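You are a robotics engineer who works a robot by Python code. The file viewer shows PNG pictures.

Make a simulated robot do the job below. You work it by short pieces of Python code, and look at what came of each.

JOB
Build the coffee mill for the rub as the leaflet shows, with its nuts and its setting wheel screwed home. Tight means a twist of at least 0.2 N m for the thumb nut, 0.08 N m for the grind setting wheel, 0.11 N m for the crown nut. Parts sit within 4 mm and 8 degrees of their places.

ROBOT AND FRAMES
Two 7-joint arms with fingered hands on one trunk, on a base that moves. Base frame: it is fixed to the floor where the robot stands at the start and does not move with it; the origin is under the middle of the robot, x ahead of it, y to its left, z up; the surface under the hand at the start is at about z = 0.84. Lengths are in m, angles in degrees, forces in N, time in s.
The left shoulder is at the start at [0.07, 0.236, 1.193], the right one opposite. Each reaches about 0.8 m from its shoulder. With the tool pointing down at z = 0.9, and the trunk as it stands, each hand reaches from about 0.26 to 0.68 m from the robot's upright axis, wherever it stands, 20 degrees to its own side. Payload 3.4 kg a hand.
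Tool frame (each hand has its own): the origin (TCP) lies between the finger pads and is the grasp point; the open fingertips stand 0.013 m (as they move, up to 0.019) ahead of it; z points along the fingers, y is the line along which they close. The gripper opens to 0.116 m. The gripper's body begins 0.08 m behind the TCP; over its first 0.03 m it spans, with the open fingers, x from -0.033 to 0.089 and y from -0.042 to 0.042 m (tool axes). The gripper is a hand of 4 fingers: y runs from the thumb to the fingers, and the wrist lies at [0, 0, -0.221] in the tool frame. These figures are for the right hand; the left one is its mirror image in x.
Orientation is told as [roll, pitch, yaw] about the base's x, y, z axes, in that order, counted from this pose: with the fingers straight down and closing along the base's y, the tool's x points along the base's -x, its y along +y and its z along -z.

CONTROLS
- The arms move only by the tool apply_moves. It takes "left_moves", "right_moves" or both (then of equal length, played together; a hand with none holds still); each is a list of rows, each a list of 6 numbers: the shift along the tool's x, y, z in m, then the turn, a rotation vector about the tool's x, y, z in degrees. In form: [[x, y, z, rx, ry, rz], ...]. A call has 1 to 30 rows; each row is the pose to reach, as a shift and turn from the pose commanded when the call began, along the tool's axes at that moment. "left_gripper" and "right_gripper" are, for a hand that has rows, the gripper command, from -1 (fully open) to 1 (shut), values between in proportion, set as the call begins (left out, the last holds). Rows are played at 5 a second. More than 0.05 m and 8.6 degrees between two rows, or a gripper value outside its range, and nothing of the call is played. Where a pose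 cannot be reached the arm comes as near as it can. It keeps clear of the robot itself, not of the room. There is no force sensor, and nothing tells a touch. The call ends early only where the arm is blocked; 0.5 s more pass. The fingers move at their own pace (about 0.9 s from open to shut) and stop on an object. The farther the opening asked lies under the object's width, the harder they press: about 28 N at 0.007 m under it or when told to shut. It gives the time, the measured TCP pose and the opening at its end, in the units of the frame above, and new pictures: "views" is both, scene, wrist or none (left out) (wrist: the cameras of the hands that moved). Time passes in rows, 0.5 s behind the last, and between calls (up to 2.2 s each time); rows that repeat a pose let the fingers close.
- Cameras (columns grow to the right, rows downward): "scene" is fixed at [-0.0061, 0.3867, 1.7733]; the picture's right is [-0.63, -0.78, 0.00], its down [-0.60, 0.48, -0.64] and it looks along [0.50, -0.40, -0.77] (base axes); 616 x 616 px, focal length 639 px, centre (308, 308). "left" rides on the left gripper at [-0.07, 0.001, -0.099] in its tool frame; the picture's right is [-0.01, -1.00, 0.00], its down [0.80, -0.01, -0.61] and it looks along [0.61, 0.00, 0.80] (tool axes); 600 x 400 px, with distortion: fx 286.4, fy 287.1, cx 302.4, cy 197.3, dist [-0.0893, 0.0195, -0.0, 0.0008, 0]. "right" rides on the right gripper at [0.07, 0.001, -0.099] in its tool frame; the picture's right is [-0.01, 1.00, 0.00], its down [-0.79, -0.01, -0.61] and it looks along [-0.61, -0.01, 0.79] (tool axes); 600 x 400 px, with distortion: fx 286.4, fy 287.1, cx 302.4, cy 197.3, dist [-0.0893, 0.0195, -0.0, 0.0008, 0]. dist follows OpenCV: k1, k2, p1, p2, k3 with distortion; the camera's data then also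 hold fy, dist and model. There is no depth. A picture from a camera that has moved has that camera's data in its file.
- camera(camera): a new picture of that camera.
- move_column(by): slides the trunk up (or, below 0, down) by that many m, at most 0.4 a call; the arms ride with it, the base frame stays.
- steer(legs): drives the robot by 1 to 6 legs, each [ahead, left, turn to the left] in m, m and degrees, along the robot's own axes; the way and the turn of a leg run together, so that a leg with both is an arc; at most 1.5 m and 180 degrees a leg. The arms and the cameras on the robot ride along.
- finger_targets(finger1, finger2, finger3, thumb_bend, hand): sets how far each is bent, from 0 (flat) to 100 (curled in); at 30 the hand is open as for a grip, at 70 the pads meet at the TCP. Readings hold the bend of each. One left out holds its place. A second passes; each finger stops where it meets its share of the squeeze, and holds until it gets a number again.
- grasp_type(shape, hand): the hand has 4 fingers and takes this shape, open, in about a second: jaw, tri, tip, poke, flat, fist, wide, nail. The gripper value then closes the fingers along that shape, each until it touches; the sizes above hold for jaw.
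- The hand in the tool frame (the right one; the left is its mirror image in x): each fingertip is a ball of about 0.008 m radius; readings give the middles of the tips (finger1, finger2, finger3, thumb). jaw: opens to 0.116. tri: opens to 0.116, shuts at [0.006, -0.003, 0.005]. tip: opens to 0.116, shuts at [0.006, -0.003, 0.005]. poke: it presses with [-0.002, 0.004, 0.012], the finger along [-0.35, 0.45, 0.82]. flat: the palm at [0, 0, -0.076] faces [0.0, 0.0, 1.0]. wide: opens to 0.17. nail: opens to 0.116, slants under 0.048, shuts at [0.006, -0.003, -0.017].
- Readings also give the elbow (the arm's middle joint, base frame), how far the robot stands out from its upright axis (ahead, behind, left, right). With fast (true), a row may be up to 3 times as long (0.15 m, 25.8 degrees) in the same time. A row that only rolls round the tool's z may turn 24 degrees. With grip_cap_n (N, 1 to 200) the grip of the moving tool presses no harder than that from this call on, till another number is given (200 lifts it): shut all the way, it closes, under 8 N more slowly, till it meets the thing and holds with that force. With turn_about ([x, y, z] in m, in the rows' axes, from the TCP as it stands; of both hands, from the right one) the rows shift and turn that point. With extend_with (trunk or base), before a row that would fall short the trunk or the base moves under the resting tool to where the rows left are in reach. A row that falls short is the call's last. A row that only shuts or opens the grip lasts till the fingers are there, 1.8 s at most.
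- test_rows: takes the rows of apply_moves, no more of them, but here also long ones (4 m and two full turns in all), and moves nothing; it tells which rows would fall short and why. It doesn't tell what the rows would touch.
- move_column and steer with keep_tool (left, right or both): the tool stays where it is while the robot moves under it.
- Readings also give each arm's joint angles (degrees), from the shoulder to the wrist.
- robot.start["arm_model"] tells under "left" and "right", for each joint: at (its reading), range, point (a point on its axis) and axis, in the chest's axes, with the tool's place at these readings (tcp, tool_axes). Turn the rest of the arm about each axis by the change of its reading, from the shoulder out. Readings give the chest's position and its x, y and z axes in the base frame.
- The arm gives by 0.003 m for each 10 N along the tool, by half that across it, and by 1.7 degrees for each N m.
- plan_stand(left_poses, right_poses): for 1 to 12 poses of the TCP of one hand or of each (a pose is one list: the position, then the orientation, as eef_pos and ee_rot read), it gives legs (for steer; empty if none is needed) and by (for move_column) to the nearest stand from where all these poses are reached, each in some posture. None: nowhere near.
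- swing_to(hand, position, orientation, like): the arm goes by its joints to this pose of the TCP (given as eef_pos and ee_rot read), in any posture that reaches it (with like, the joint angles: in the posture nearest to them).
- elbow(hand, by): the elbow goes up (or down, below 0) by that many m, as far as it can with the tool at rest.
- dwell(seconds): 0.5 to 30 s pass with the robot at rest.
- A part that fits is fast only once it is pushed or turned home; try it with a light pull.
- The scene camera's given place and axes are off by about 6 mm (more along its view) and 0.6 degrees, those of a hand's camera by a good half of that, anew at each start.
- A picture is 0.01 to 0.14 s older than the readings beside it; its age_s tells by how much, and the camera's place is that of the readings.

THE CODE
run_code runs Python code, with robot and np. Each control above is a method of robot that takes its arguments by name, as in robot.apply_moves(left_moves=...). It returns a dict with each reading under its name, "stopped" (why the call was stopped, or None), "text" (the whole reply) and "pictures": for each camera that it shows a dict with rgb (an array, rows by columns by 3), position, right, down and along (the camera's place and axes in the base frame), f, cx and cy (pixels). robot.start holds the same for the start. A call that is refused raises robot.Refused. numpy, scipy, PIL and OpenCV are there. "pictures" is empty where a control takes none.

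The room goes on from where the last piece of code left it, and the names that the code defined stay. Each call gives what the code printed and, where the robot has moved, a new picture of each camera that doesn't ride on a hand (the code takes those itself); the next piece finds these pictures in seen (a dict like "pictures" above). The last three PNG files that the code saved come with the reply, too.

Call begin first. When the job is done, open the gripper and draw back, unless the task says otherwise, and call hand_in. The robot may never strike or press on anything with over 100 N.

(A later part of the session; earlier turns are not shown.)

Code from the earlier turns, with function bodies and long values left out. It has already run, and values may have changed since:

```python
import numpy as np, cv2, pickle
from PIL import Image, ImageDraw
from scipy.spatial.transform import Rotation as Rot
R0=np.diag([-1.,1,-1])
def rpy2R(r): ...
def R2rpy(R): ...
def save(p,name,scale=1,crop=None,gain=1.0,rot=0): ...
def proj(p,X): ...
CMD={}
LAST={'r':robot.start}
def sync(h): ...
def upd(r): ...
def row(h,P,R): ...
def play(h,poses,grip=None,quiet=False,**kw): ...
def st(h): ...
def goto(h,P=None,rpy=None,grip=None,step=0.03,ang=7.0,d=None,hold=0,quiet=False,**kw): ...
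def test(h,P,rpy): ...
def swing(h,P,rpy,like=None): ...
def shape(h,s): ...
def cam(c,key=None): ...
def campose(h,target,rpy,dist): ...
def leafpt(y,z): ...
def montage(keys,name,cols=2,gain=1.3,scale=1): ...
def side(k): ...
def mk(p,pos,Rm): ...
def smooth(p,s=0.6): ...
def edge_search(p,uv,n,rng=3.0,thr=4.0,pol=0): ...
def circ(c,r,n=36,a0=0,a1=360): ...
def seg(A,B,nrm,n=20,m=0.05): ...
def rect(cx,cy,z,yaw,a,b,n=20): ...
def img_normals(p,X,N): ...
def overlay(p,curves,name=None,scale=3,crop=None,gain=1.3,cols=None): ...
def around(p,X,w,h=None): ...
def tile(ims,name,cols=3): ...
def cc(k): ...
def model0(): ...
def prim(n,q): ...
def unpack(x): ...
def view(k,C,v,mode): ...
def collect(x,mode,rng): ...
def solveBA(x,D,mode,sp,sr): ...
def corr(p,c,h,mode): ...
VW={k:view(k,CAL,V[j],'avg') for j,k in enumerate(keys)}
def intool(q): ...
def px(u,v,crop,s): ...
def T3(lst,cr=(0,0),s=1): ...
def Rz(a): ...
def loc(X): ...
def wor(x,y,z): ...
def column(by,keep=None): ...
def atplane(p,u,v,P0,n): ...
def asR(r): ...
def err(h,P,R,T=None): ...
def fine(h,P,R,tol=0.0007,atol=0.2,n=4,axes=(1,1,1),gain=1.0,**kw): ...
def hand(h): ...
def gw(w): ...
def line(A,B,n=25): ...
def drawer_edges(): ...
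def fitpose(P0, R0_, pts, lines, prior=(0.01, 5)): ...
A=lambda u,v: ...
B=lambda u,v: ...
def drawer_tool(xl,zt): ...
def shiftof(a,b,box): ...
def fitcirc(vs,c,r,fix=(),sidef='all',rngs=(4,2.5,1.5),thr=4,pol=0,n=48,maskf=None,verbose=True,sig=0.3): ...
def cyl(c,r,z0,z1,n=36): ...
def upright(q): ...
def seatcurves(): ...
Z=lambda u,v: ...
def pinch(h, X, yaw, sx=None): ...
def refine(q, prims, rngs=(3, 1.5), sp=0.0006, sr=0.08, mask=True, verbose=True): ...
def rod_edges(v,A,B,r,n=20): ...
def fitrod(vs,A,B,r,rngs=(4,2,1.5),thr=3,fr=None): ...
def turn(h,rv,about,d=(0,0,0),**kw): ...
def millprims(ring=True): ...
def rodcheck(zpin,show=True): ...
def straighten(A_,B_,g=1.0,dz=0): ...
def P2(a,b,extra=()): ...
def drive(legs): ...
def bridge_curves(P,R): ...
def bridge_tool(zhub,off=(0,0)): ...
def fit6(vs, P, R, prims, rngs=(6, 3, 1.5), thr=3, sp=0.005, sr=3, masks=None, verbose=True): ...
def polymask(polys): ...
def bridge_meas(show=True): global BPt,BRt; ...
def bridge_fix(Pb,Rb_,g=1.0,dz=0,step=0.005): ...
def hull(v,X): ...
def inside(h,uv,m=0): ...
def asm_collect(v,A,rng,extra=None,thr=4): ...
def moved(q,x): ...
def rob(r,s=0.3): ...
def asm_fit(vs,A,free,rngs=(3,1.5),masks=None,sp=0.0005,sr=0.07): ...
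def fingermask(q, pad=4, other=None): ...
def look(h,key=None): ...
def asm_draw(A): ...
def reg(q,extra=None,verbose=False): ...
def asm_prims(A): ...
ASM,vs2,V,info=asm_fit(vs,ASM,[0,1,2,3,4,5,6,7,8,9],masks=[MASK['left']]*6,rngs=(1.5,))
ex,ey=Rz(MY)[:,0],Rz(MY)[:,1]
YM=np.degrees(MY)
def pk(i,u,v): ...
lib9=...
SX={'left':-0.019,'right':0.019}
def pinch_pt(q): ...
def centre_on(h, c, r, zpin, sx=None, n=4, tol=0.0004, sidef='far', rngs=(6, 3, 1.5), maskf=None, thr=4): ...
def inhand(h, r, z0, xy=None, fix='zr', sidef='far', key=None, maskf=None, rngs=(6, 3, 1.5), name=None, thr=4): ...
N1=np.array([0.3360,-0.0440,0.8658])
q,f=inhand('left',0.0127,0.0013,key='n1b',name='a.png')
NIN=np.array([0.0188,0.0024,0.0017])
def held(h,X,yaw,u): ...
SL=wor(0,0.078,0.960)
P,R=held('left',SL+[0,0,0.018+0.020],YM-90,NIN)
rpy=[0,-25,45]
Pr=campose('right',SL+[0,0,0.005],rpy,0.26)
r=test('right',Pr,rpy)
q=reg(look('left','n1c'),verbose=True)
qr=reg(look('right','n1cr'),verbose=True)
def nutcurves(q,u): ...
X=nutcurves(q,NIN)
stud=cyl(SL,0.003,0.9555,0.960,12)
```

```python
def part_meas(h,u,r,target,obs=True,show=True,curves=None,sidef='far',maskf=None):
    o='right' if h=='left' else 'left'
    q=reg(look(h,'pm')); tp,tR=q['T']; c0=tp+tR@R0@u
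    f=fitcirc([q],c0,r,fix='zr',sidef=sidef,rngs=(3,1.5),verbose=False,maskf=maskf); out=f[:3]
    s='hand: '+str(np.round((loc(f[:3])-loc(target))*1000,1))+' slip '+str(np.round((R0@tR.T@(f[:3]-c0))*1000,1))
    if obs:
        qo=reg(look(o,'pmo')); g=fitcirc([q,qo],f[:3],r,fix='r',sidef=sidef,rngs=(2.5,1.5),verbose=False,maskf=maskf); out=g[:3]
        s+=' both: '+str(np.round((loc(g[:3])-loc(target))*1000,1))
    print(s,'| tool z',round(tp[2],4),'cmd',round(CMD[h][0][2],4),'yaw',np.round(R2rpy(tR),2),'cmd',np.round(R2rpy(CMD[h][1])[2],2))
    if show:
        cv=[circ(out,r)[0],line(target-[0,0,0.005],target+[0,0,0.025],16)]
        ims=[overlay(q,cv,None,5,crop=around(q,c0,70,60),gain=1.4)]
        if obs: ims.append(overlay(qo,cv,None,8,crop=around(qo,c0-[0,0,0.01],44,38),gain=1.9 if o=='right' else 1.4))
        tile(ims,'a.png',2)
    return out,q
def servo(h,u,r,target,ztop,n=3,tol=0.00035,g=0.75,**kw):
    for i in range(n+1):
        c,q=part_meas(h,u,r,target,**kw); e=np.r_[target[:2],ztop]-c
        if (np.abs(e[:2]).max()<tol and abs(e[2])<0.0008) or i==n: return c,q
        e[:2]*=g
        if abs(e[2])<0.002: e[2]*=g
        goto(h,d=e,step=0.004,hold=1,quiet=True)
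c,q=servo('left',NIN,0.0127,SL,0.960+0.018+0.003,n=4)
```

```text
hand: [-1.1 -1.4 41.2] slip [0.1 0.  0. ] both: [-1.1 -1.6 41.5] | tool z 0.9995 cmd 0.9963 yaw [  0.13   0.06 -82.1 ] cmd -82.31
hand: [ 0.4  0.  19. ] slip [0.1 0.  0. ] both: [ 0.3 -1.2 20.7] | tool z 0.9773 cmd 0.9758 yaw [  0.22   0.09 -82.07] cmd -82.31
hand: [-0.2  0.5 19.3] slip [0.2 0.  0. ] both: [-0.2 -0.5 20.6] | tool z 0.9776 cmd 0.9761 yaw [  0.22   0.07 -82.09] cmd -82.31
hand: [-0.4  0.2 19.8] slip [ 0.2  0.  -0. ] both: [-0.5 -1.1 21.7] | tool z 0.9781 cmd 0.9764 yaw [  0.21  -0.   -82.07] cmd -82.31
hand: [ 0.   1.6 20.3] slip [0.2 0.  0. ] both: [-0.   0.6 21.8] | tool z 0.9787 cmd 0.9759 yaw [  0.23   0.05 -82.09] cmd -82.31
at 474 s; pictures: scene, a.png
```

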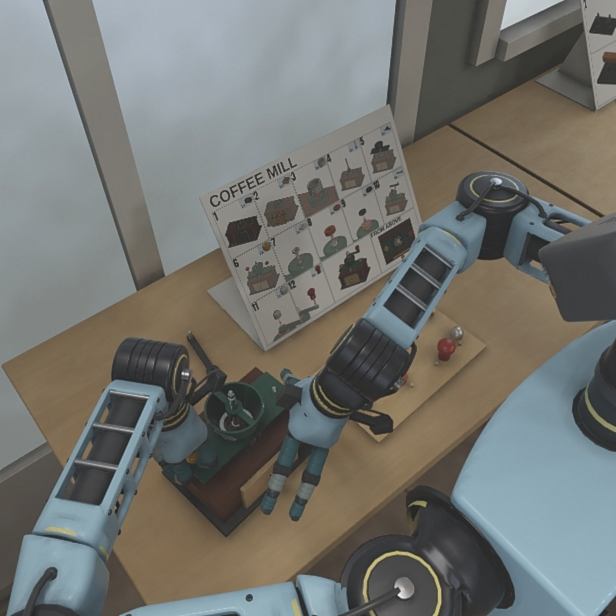

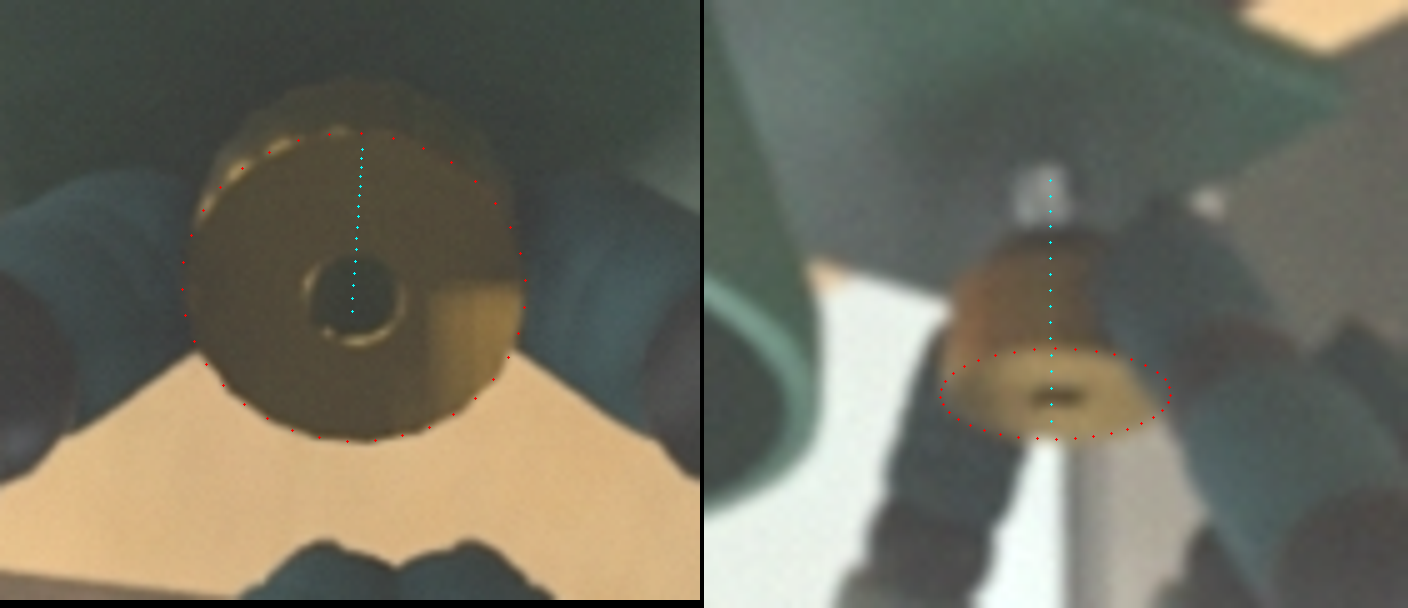

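```python
SL=wor(0,0.0774,0.960)
goto('left',d=-ey*0.0008,hold=1,quiet=True)
c,q=part_meas('left',NIN,0.0127,SL); Image.open('a.png').save('b.png')
for i in range(3):
    goto('left',d=[0,0,-0.0015],hold=1,quiet=True)
    c,q=part_meas('left',NIN,0.0127,SL)
```

```text
hand: [-0.2  1.7 19.7] slip [0.2 0.  0. ] both: [-0.3  0.9 20.8] | tool z 0.978 cmd 0.9759 yaw [  0.2    0.04 -82.08] cmd -82.31
hand: [ 0.2  0.4 18.7] slip [0.2 0.  0. ] both: [ 0.2 -0.5 20.1] | tool z 0.977 cmd 0.9744 yaw [  0.21   0.03 -82.09] cmd -82.31
hand: [ 1.   0.6 16.5] slip [0.6 0.3 0. ] both: [ 1.   0.1 17.1] | tool z 0.9748 cmd 0.9729 yaw [  0.17   0.13 -82.02] cmd -82.31
hand: [ 1.   0.8 16.2] slip [ 0.4  0.4 -0. ] both: [ 1.   0.2 17. ] | tool z 0.9745 cmd 0.9714 yaw [  0.2   0.1 -82. ] cmd -82.31
at 476 s; pictures: scene, b.png, a.png
```

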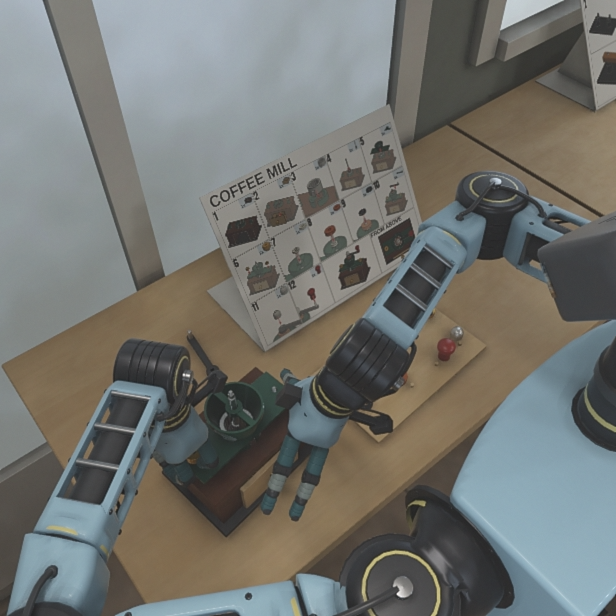

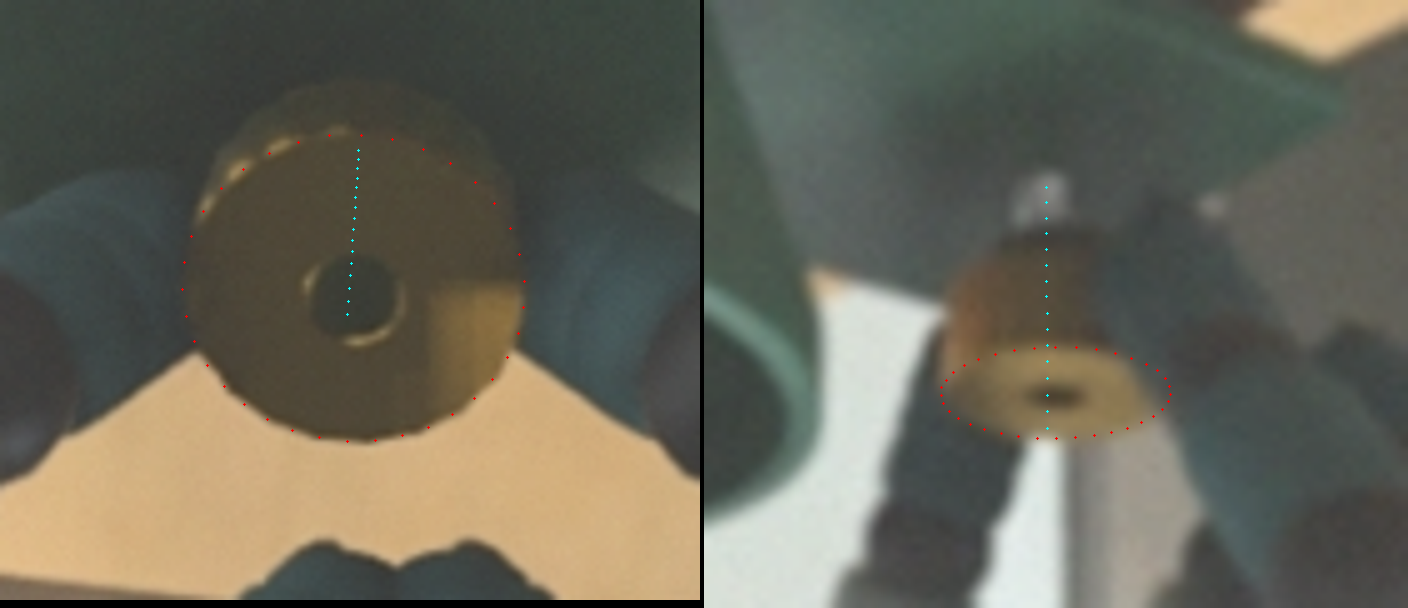

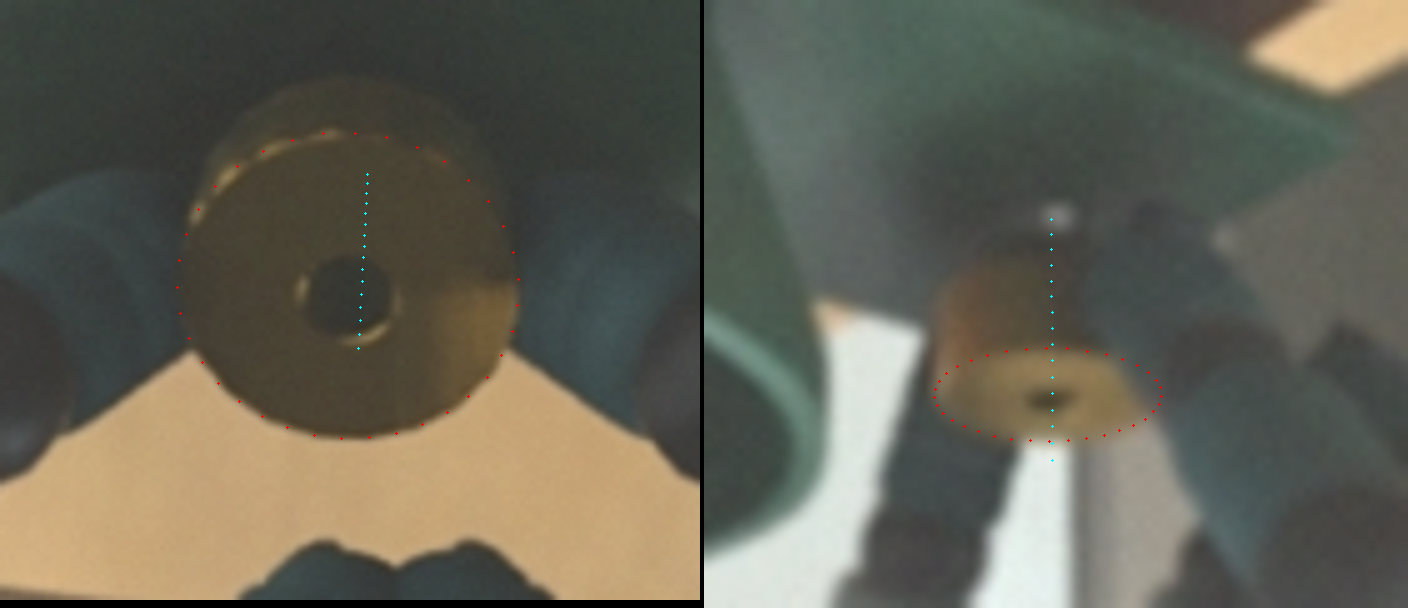

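```python
def twist(h,u,ang,dz=0,step=8.0,hold=1,**kw):
    p,R=CMD[h]; c=p+R@R0@np.array(u); n=max(1,int(np.ceil(abs(ang)/step-1e-6))); ps=[]
    for k in range(1,n+1):
        dR=Rz(np.radians(ang*k/n)); ps.append((c+dR@(p-c)+[0,0,dz*k/n],dR@R))
    return play(h,ps+[ps[-1]]*hold,quiet=True,**kw)
twist('left',NIN,-38,dz=0,step=6); hand('left'); st('left')
c,q=part_meas('left',NIN,0.0127,SL)
overlay(q,[asm_draw(ASM)],'b.png',2)
```

```text
left w 0.0127 bend [62.0, 72.0, 71.0, 64.0] tips mm [[-19.0, 20.2, 4.3], [19.6, 3.9, 3.2], [19.9, -6.2, 3.8], [-18.7, -15.2, 4.1]]
left t 478.1 pos [0.4305 0.2656 0.9742] rot [0.3, 0.4, -119.9] dp_mm [-0.  -1.8  2.8] drot [ 0.2 -0.5  0.4] w 0.0127 q [91.7, 65.8, -95.6, 115.2, -91.7, 85.9, -160.6]
hand: [ 1.2  0.7 16.1] slip [ 0.1  0.6 -0. ] both: [ 0.7  0.2 17. ] | tool z 0.9745 cmd 0.9714 yaw [   0.26    0.39 -119.95] cmd -120.31
at 478 s; pictures: scene, a.png, b.png
```

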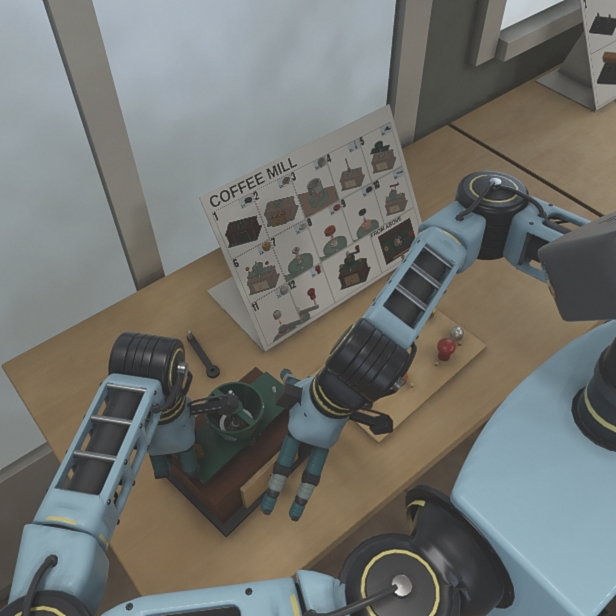

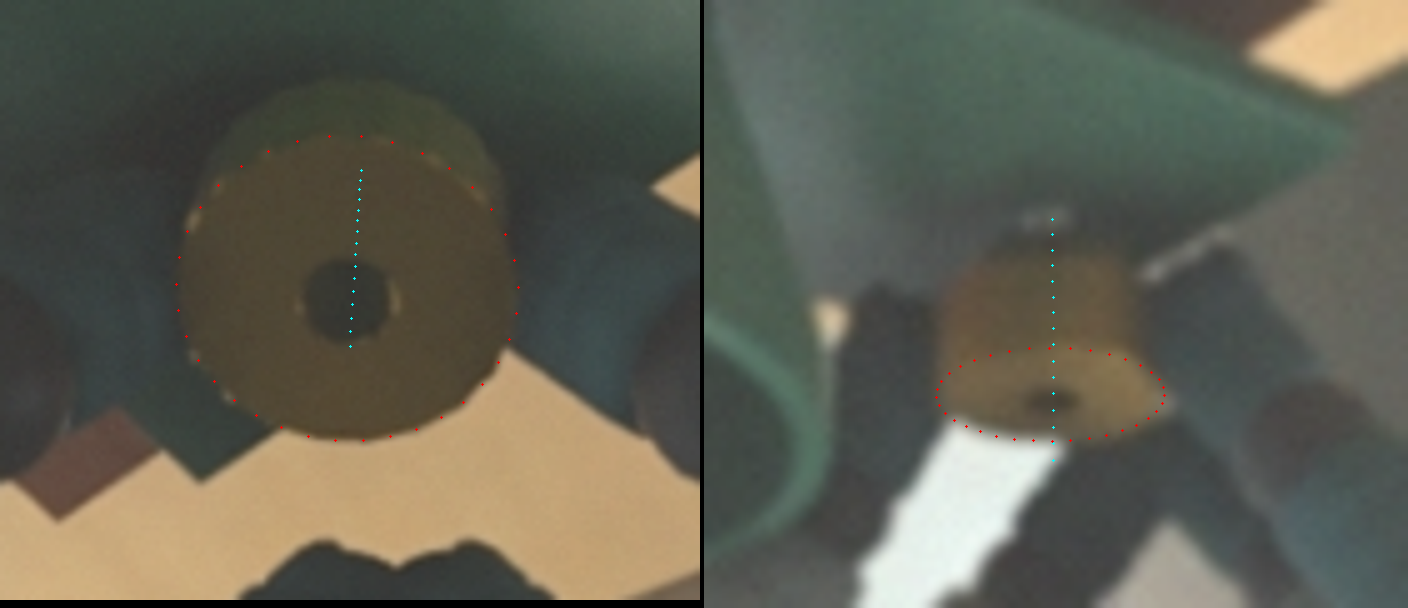

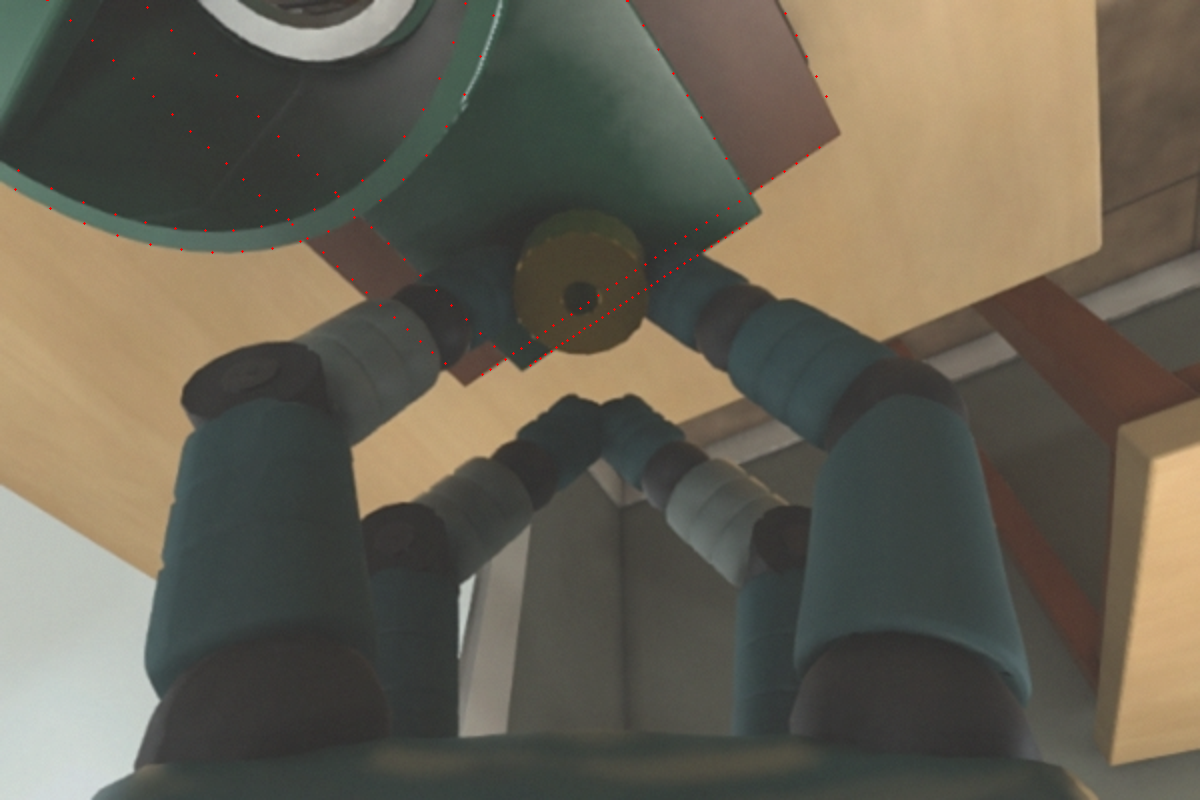

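```python
ref=VW['pmo']
def nutshift(ref,qo,X,w=(16,9)):
    u,v=np.round(proj(ref,X)).astype(int); a=shiftof(ref,qo,(u-w[0],v-w[1],u+w[0]-4,v+w[1]))
    u,v=np.round(proj(ref,wor(-0.03,0.0,0.975))).astype(int); b=shiftof(ref,qo,(u-50,v-40,u+50,v+40))
    return a,b
for dz in(0.002,0.0015,0.001):
    goto('left',d=[0,0,dz],hold=1,quiet=True)
    c,q=part_meas('left',NIN,0.0127,SL); print('   ',nutshift(ref,VW['pmo'],SL+[0,0,0.015]))
```

```text
hand: [ 1.   0.4 16.5] slip [0.6 0.5 0. ] both: [ 0.8  0.2 16.9] | tool z 0.975 cmd 0.9734 yaw [   0.19    0.45 -120.09] cmd -120.31
    (array([0.523, 0.165, 0.997]), array([0.448, 0.209, 0.996]))
hand: [ 0.9  0.1 17. ] slip [1.  0.6 0. ] both: [ 0.9  0.2 16.9] | tool z 0.9755 cmd 0.9749 yaw [   0.09    0.56 -119.94] cmd -120.31
    (array([0.964, 0.127, 0.995]), array([0.645, 0.013, 0.995]))
hand: [ 0.6 -0.1 17.5] slip [1.5 0.6 0. ] both: [ 0.8  0.2 16.9] | tool z 0.976 cmd 0.9759 yaw [   0.06    0.6  -119.94] cmd -120.31
    (array([1.251, 0.199, 0.992]), array([0.751, 0.045, 0.994]))
at 480 s; pictures: scene, a.png
```

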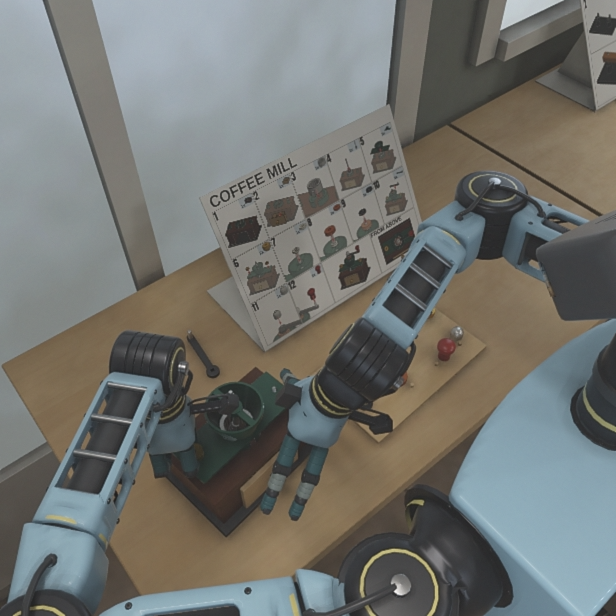

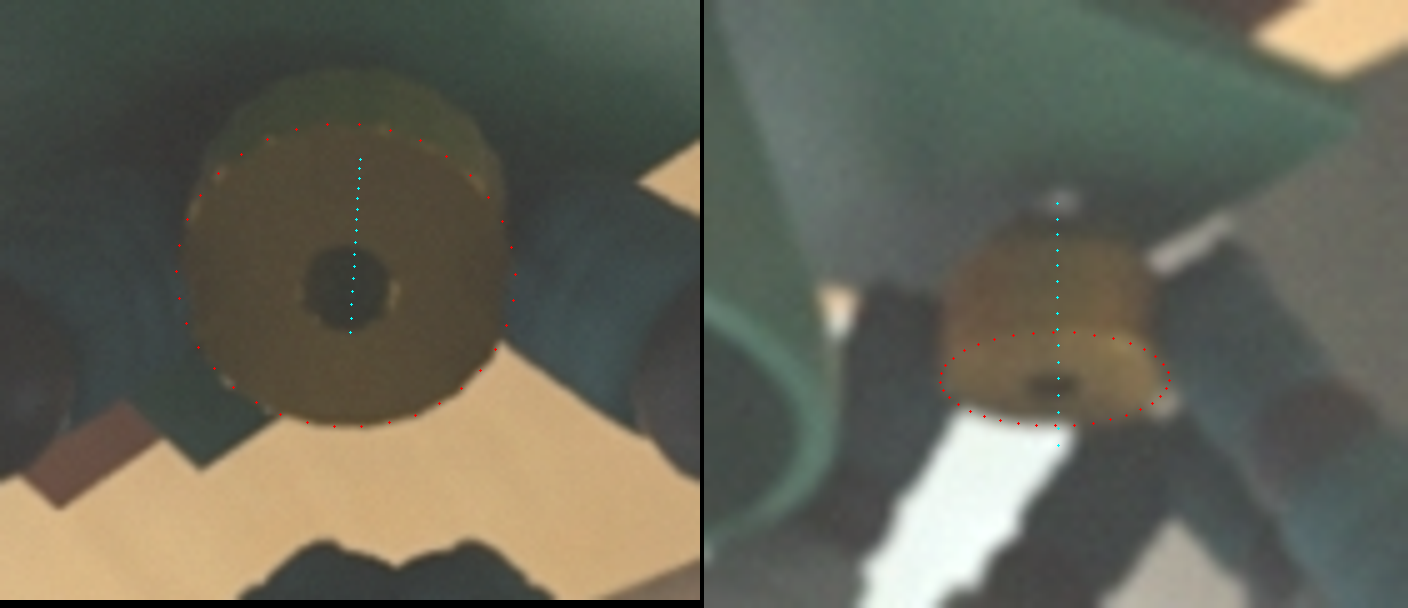

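```python
lib10=r'''
def arc(h,u,ang,dz=0,step=8.0,p=None,R=None):
    if p is None: p,R=CMD[h]
    c=p+R@R0@np.array(u); n=max(1,int(np.ceil(abs(ang)/step-1e-6))); ps=[]
    for k in range(1,n+1):
        dR=Rz(np.radians(ang*k/n)); ps.append((c+dR@(p-c)+[0,0,dz*k/n],dR@R))
    return ps
def yawof(h): return R2rpy(CMD[h][1])[2]
def wrap(a): return (a+180)%360-180
def lag(h,q): return Rot.from_matrix(q['T'][1]@CMD[h][1].T).as_rotvec(degrees=True)
'''
open('lib10.py','w').write(lib10); exec(lib10)
goto('left',d=[0,0,-0.003],hold=1,quiet=True)
SL=wor(0.0007,0.0776,0.960)
def regrip(h,u,back,wopen,cap,axis,ztip,centre=True):
    # open, swing back, centre the grip point u on the axis, close
    play(h,[CMD[h]]*3+arc(h,u,back)+[arc(h,u,back)[-1]],grip=gw(wopen),quiet=True)
    if centre:
        for i in range(2):
            q=reg(look(h,'rgp')); tp,tR=q['T']; e=np.r_[axis[:2],ztip]-(tp+tR@R0@np.array([u[0],u[1],-0.0045]))
            if np.abs(e[:2]).max()<0.0006 and abs(e[2])<0.001: break
            if np.linalg.norm(e)>0.006: print('far off',e); LAST['bad']=True; return
            goto(h,d=e*0.7,hold=1,quiet=True)
        print('   regrip err',np.round(e*1000,1))
    goto(h,grip=1,hold=4,quiet=True,grip_cap_n=cap)
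UL=np.array([0.019,0.0005,0.0])
regrip('left',UL,80,0.036,16,SL,0.977-0.006); hand('left')
c,q=part_meas('left',[0.019,0.001,0.0015],0.0127,SL); print(lag('left',q))
overlay(q,[asm_draw(ASM)],'b.png',2); save(VW['pmo'],'c.png',2,gain=1.6)
```

```text
regrip err [ 1.8 -1.1  0.6]
  left w 0.02 bend [61.0, 71.0, 66.0, 61.0] tips mm [[-18.4, 20.5, 5.3], [19.4, 6.3, 4.4], [18.3, -13.7, 3.6], [-18.9, -20.0, 3.9]]
hand: [ 0.2 -0.2 17.3] slip [-0.3 -0.8  0. ] both: [ 0.1 -0.1 17.1] | tool z 0.9758 cmd 0.9734 yaw [  0.27   0.13 -40.42] cmd -40.31
[ 0.2859 -0.0765 -0.1139]
at 488 s; pictures: scene, a.png, b.png, c.png
```

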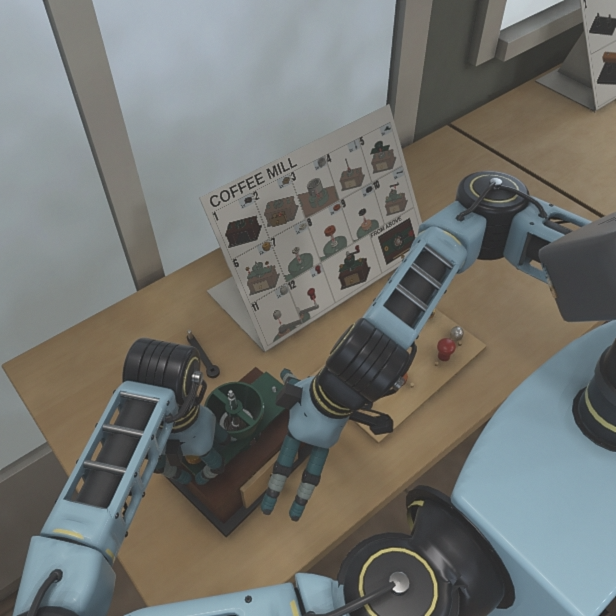

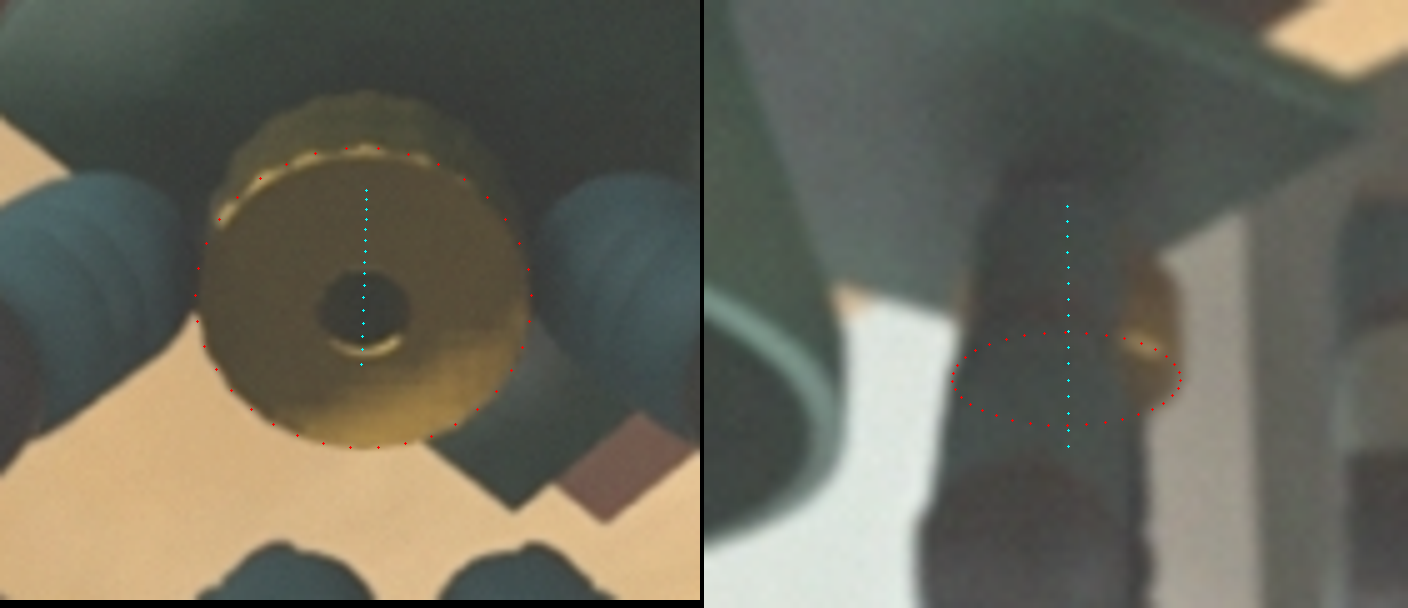

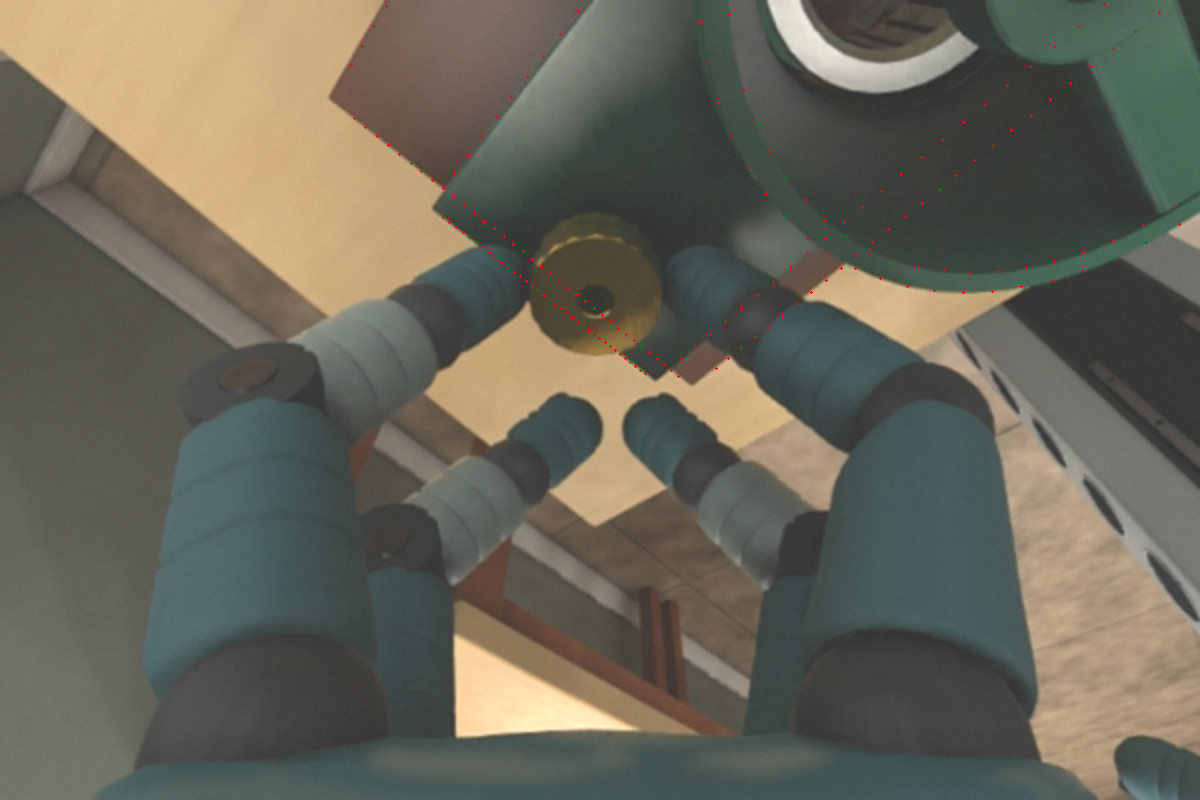

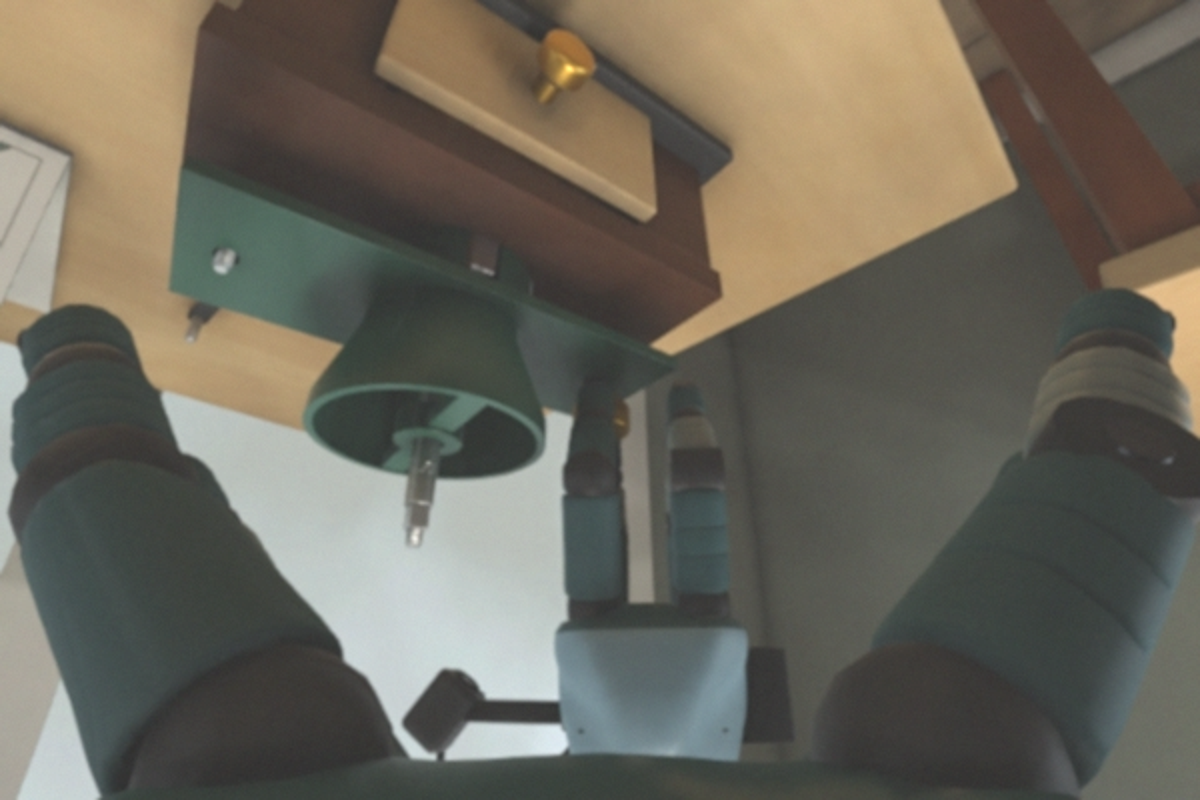

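```python
r=upd(robot.dwell(seconds=1.0)); hand('left'); st('left')
q=look('left'); save(q,'a.png',3,crop=(150,60,450,260),gain=1.3)
```

```text
left w 0.0138 bend [63.0, 72.0, 70.0, 62.0] tips mm [[-19.0, 18.9, 4.7], [18.8, 3.6, 5.6], [19.1, -7.2, 4.1], [-19.0, -17.6, 3.2]]
left t 488.9 pos [0.4071 0.2578 0.976 ] rot [0.3, 0.1, -40.4] dp_mm [-2.8 -2.6  2.6] drot [ 0.3 -0.1 -0.1] w 0.0138 q [88.4, 67.9, -91.8, 120.1, -92.5, 87.6, -78.0]
at 489 s; pictures: scene, a.png
```

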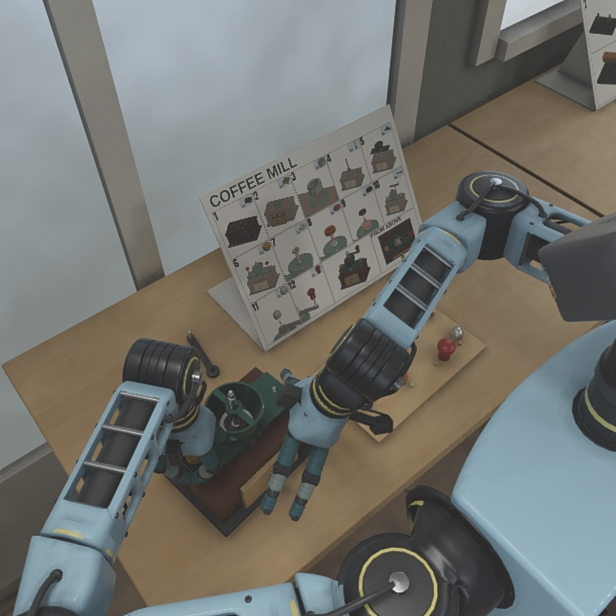

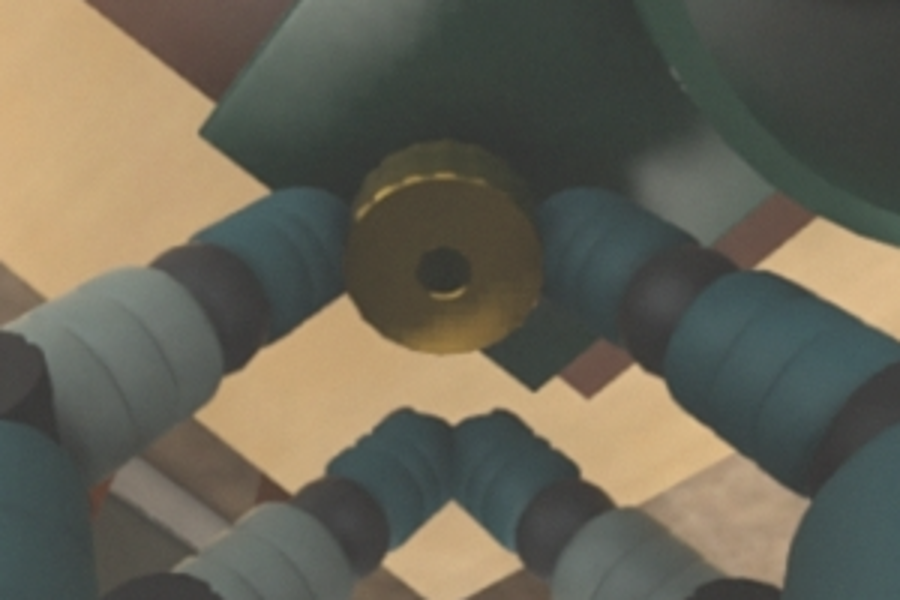

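```python
def regrip(h,u,back,wopen,cap,axis,ztip,centre=True):
    a=arc(h,u,back)
    play(h,[CMD[h]]*4+a+[a[-1]],grip=gw(wopen),quiet=True)
    if centre:
        for i in range(3):
            q=reg(look(h,'rgp')); tp,tR=q['T']; e=np.r_[axis[:2],ztip]-(tp+tR@R0@np.array([u[0],u[1],-0.0045]))
            if (np.abs(e[:2]).max()<0.0006 and abs(e[2])<0.001) or i==2: break
            if np.linalg.norm(e)>0.006: print('far off',e); LAST['bad']=True; return
            goto(h,d=e*0.7,hold=1,quiet=True)
        print('   regrip err',np.round(e*1000,1))
    goto(h,grip=1,hold=12,quiet=True,grip_cap_n=cap)
UM=np.array([0.019,0.0005,0.0015])
for k in range(3):
    if k: regrip('left',UL,84,0.036,16,SL,c[2]-0.006)
    if LAST.get('bad'): break
    q0=reg(look('left')); l0=lag('left',q0)
    twist('left',UL,-84,dz=-0.0004)
    c,q=part_meas('left',UM,0.0127,SL); print(k,'lag before',l0,'after',lag('left',q),LAST['r']['left_grip_width'],LAST['r']['left_joint angles'][6])
    if lag('left',q)[2]>0.6: break
```

```text
hand: [ 0.3  0.1 16.5] slip [-0.3 -0.4 -0. ] both: [ 0.1 -0.1 17. ] | tool z 0.9751 cmd 0.973 yaw [  -0.02    0.26 -124.31] cmd -124.31
0 lag before [ 0.3071 -0.0529 -0.0855] after [ 0.2248 -0.1305 -0.0065] 0.0139 -165.1
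   regrip err [ 0.3 -0.3 -0.3]
hand: [ 0.1 -0.2 16.7] slip [0.9 0.8 0. ] both: [ 0.  -0.1 16.7] | tool z 0.9753 cmd 0.9727 yaw [  -0.12    0.27 -124.2 ] cmd -124.31
1 lag before [ 0.4817 -0.2492  0.0136] after [ 0.2938 -0.054   0.1074] 0.0121 -165.0
   regrip err [ 0.5 -0.1 -0.3]
hand: [ 0.2  0.  16.1] slip [0.4 0.9 0. ] both: [ 0.1 -0.1 16.4] | tool z 0.9746 cmd 0.9723 yaw [  -0.05    0.06 -124.28] cmd -124.31
2 lag before [ 0.4948 -0.0107  0.0327] after [0.0753 0.0086 0.0245] 0.0147 -165.3
at 513 s; pictures: scene, a.png
```

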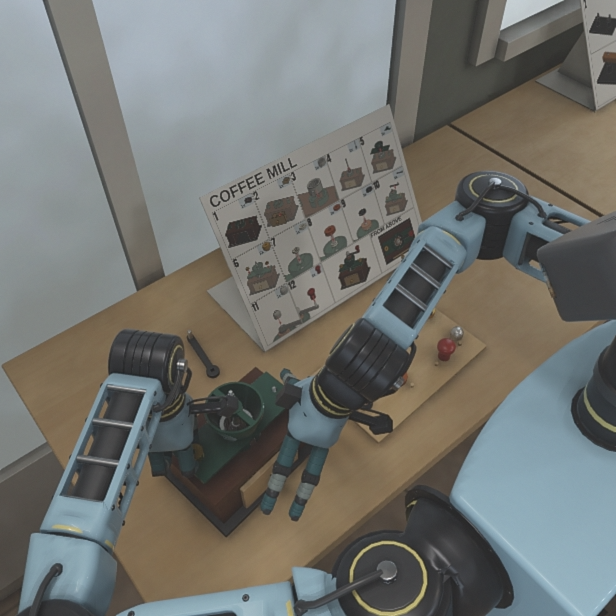

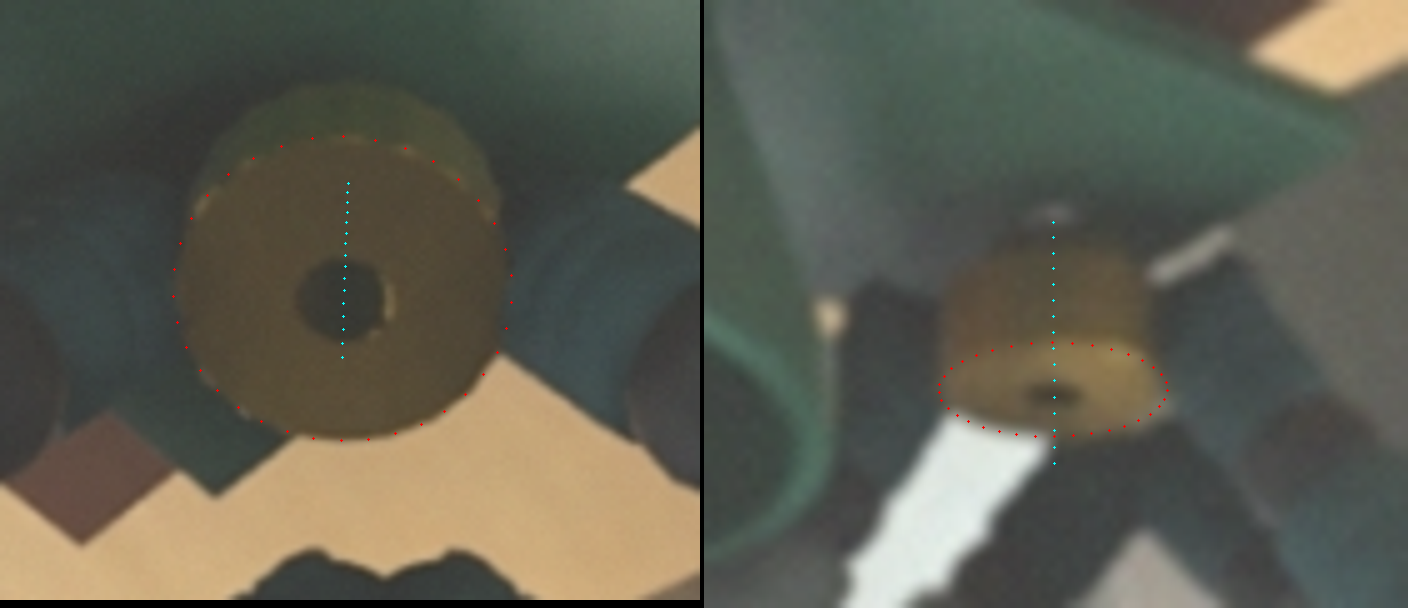

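```python
def strokes(h,n,u,um,r,axis,ang,wopen,cap,dz,below,stop=0.27,obs=True,step=8,**kw):
    global c,q
    for k in range(n):
        regrip(h,u,ang,wopen,cap,axis,c[2]-below)
        if LAST.get('bad'): break
        twist(h,u,-ang,dz=dz,step=step)
        c,q=part_meas(h,um,r,axis,obs=obs,**kw); l=lag(h,q); print(k,'lag',np.round(l,2),'w',LAST['r'][h+'_grip_width'],'q7',LAST['r'][h+'_joint angles'][6])
        if l[2]>stop or LAST.get('bad'): break
strokes('left',9,UL,UM,0.0127,SL,84,0.036,16,-0.0003,0.006)
```

```text
regrip err [ 0.7 -0.1  0.3]
hand: [ 0.  -0.2 16.5] slip [ 0.5 -0.1  0. ] both: [-0.  -0.2 16.5] | tool z 0.9751 cmd 0.9729 yaw [  -0.05    0.33 -124.16] cmd -124.31
0 lag [ 0.3  -0.15  0.14] w 0.0151 q7 -165.3
   regrip err [ 0.8 -0.2  0.2]
hand: [-0.  -0.3 16.4] slip [ 0.5 -0.1  0. ] both: [-0.  -0.2 16.2] | tool z 0.975 cmd 0.9726 yaw [   0.11    0.38 -124.27] cmd -124.31
1 lag [ 0.25 -0.3   0.04] w 0.0169 q7 -165.3
   regrip err [ 0.2  0.5 -0.8]
hand: [-0.3 -0.6 16.6] slip [0.3 0.5 0. ] both: [ 0.  -0.2 15.9] | tool z 0.9751 cmd 0.9723 yaw [  -0.03   -0.02 -124.48] cmd -124.31
2 lag [-0.    0.04 -0.17] w 0.0139 q7 -166.0
   regrip err [ 0.   0.3 -0.3]
hand: [ 0.1 -0.2 15.7] slip [1.3 0.9 0. ] both: [ 0.1 -0.2 15.6] | tool z 0.9743 cmd 0.9713 yaw [   0.05    0.36 -124.29] cmd -124.31
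3 lag [ 0.26 -0.25  0.01] w 0.0134 q7 -165.6
   regrip err [1.6 0.6 0.1]
hand: [-0.  -0.5 16. ] slip [0.4 0.5 0. ] both: [ 0.2 -0.2 15.4] | tool z 0.9746 cmd 0.9721 yaw [  -0.09    0.24 -124.34] cmd -124.31
4 lag [ 0.25 -0.06 -0.04] w 0.012 q7 -165.7
   regrip err [-0.2  0.6  0. ]
hand: [ 0.4  0.1 14.5] slip [-0.4  0.6 -0. ] both: [ 0.1 -0.1 15. ] | tool z 0.9731 cmd 0.9711 yaw [  -0.07    0.14 -124.29] cmd -124.31
5 lag [ 0.15 -0.02  0.02] w 0.0135 q7 -165.6
   regrip err [-0.6  0.1 -0.4]
hand: [ 0.4  0.1 14.4] slip [-0.8  0.5 -0. ] both: [ 0.3 -0.  14.6] | tool z 0.9729 cmd 0.9707 yaw [   0.02    0.07 -124.34] cmd -124.31
6 lag [ 0.05 -0.06 -0.03] w 0.0137 q7 -165.6
   regrip err [-0.  -0.5  1.4]
hand: [ 0.7  0.5 13.4] slip [0.3 0.3 0. ] both: [ 0.1 -0.1 14.6] | tool z 0.9719 cmd 0.9702 yaw [   0.12    0.16 -124.17] cmd -124.31
7 lag [ 0.06 -0.19  0.13] w 0.016 q7 -165.6
   regrip err [ 0.3 -0.4 -0.2]
hand: [ 0.3  0.1 13.9] slip [1.5 0.9 0. ] both: [ 0.  -0.2 14.6] | tool z 0.9725 cmd 0.9699 yaw [   0.13    0.13 -123.94] cmd -124.31
8 lag [ 0.03 -0.18  0.37] w 0.0134 q7 -165.6
at 612 s; pictures: scene, a.png
```

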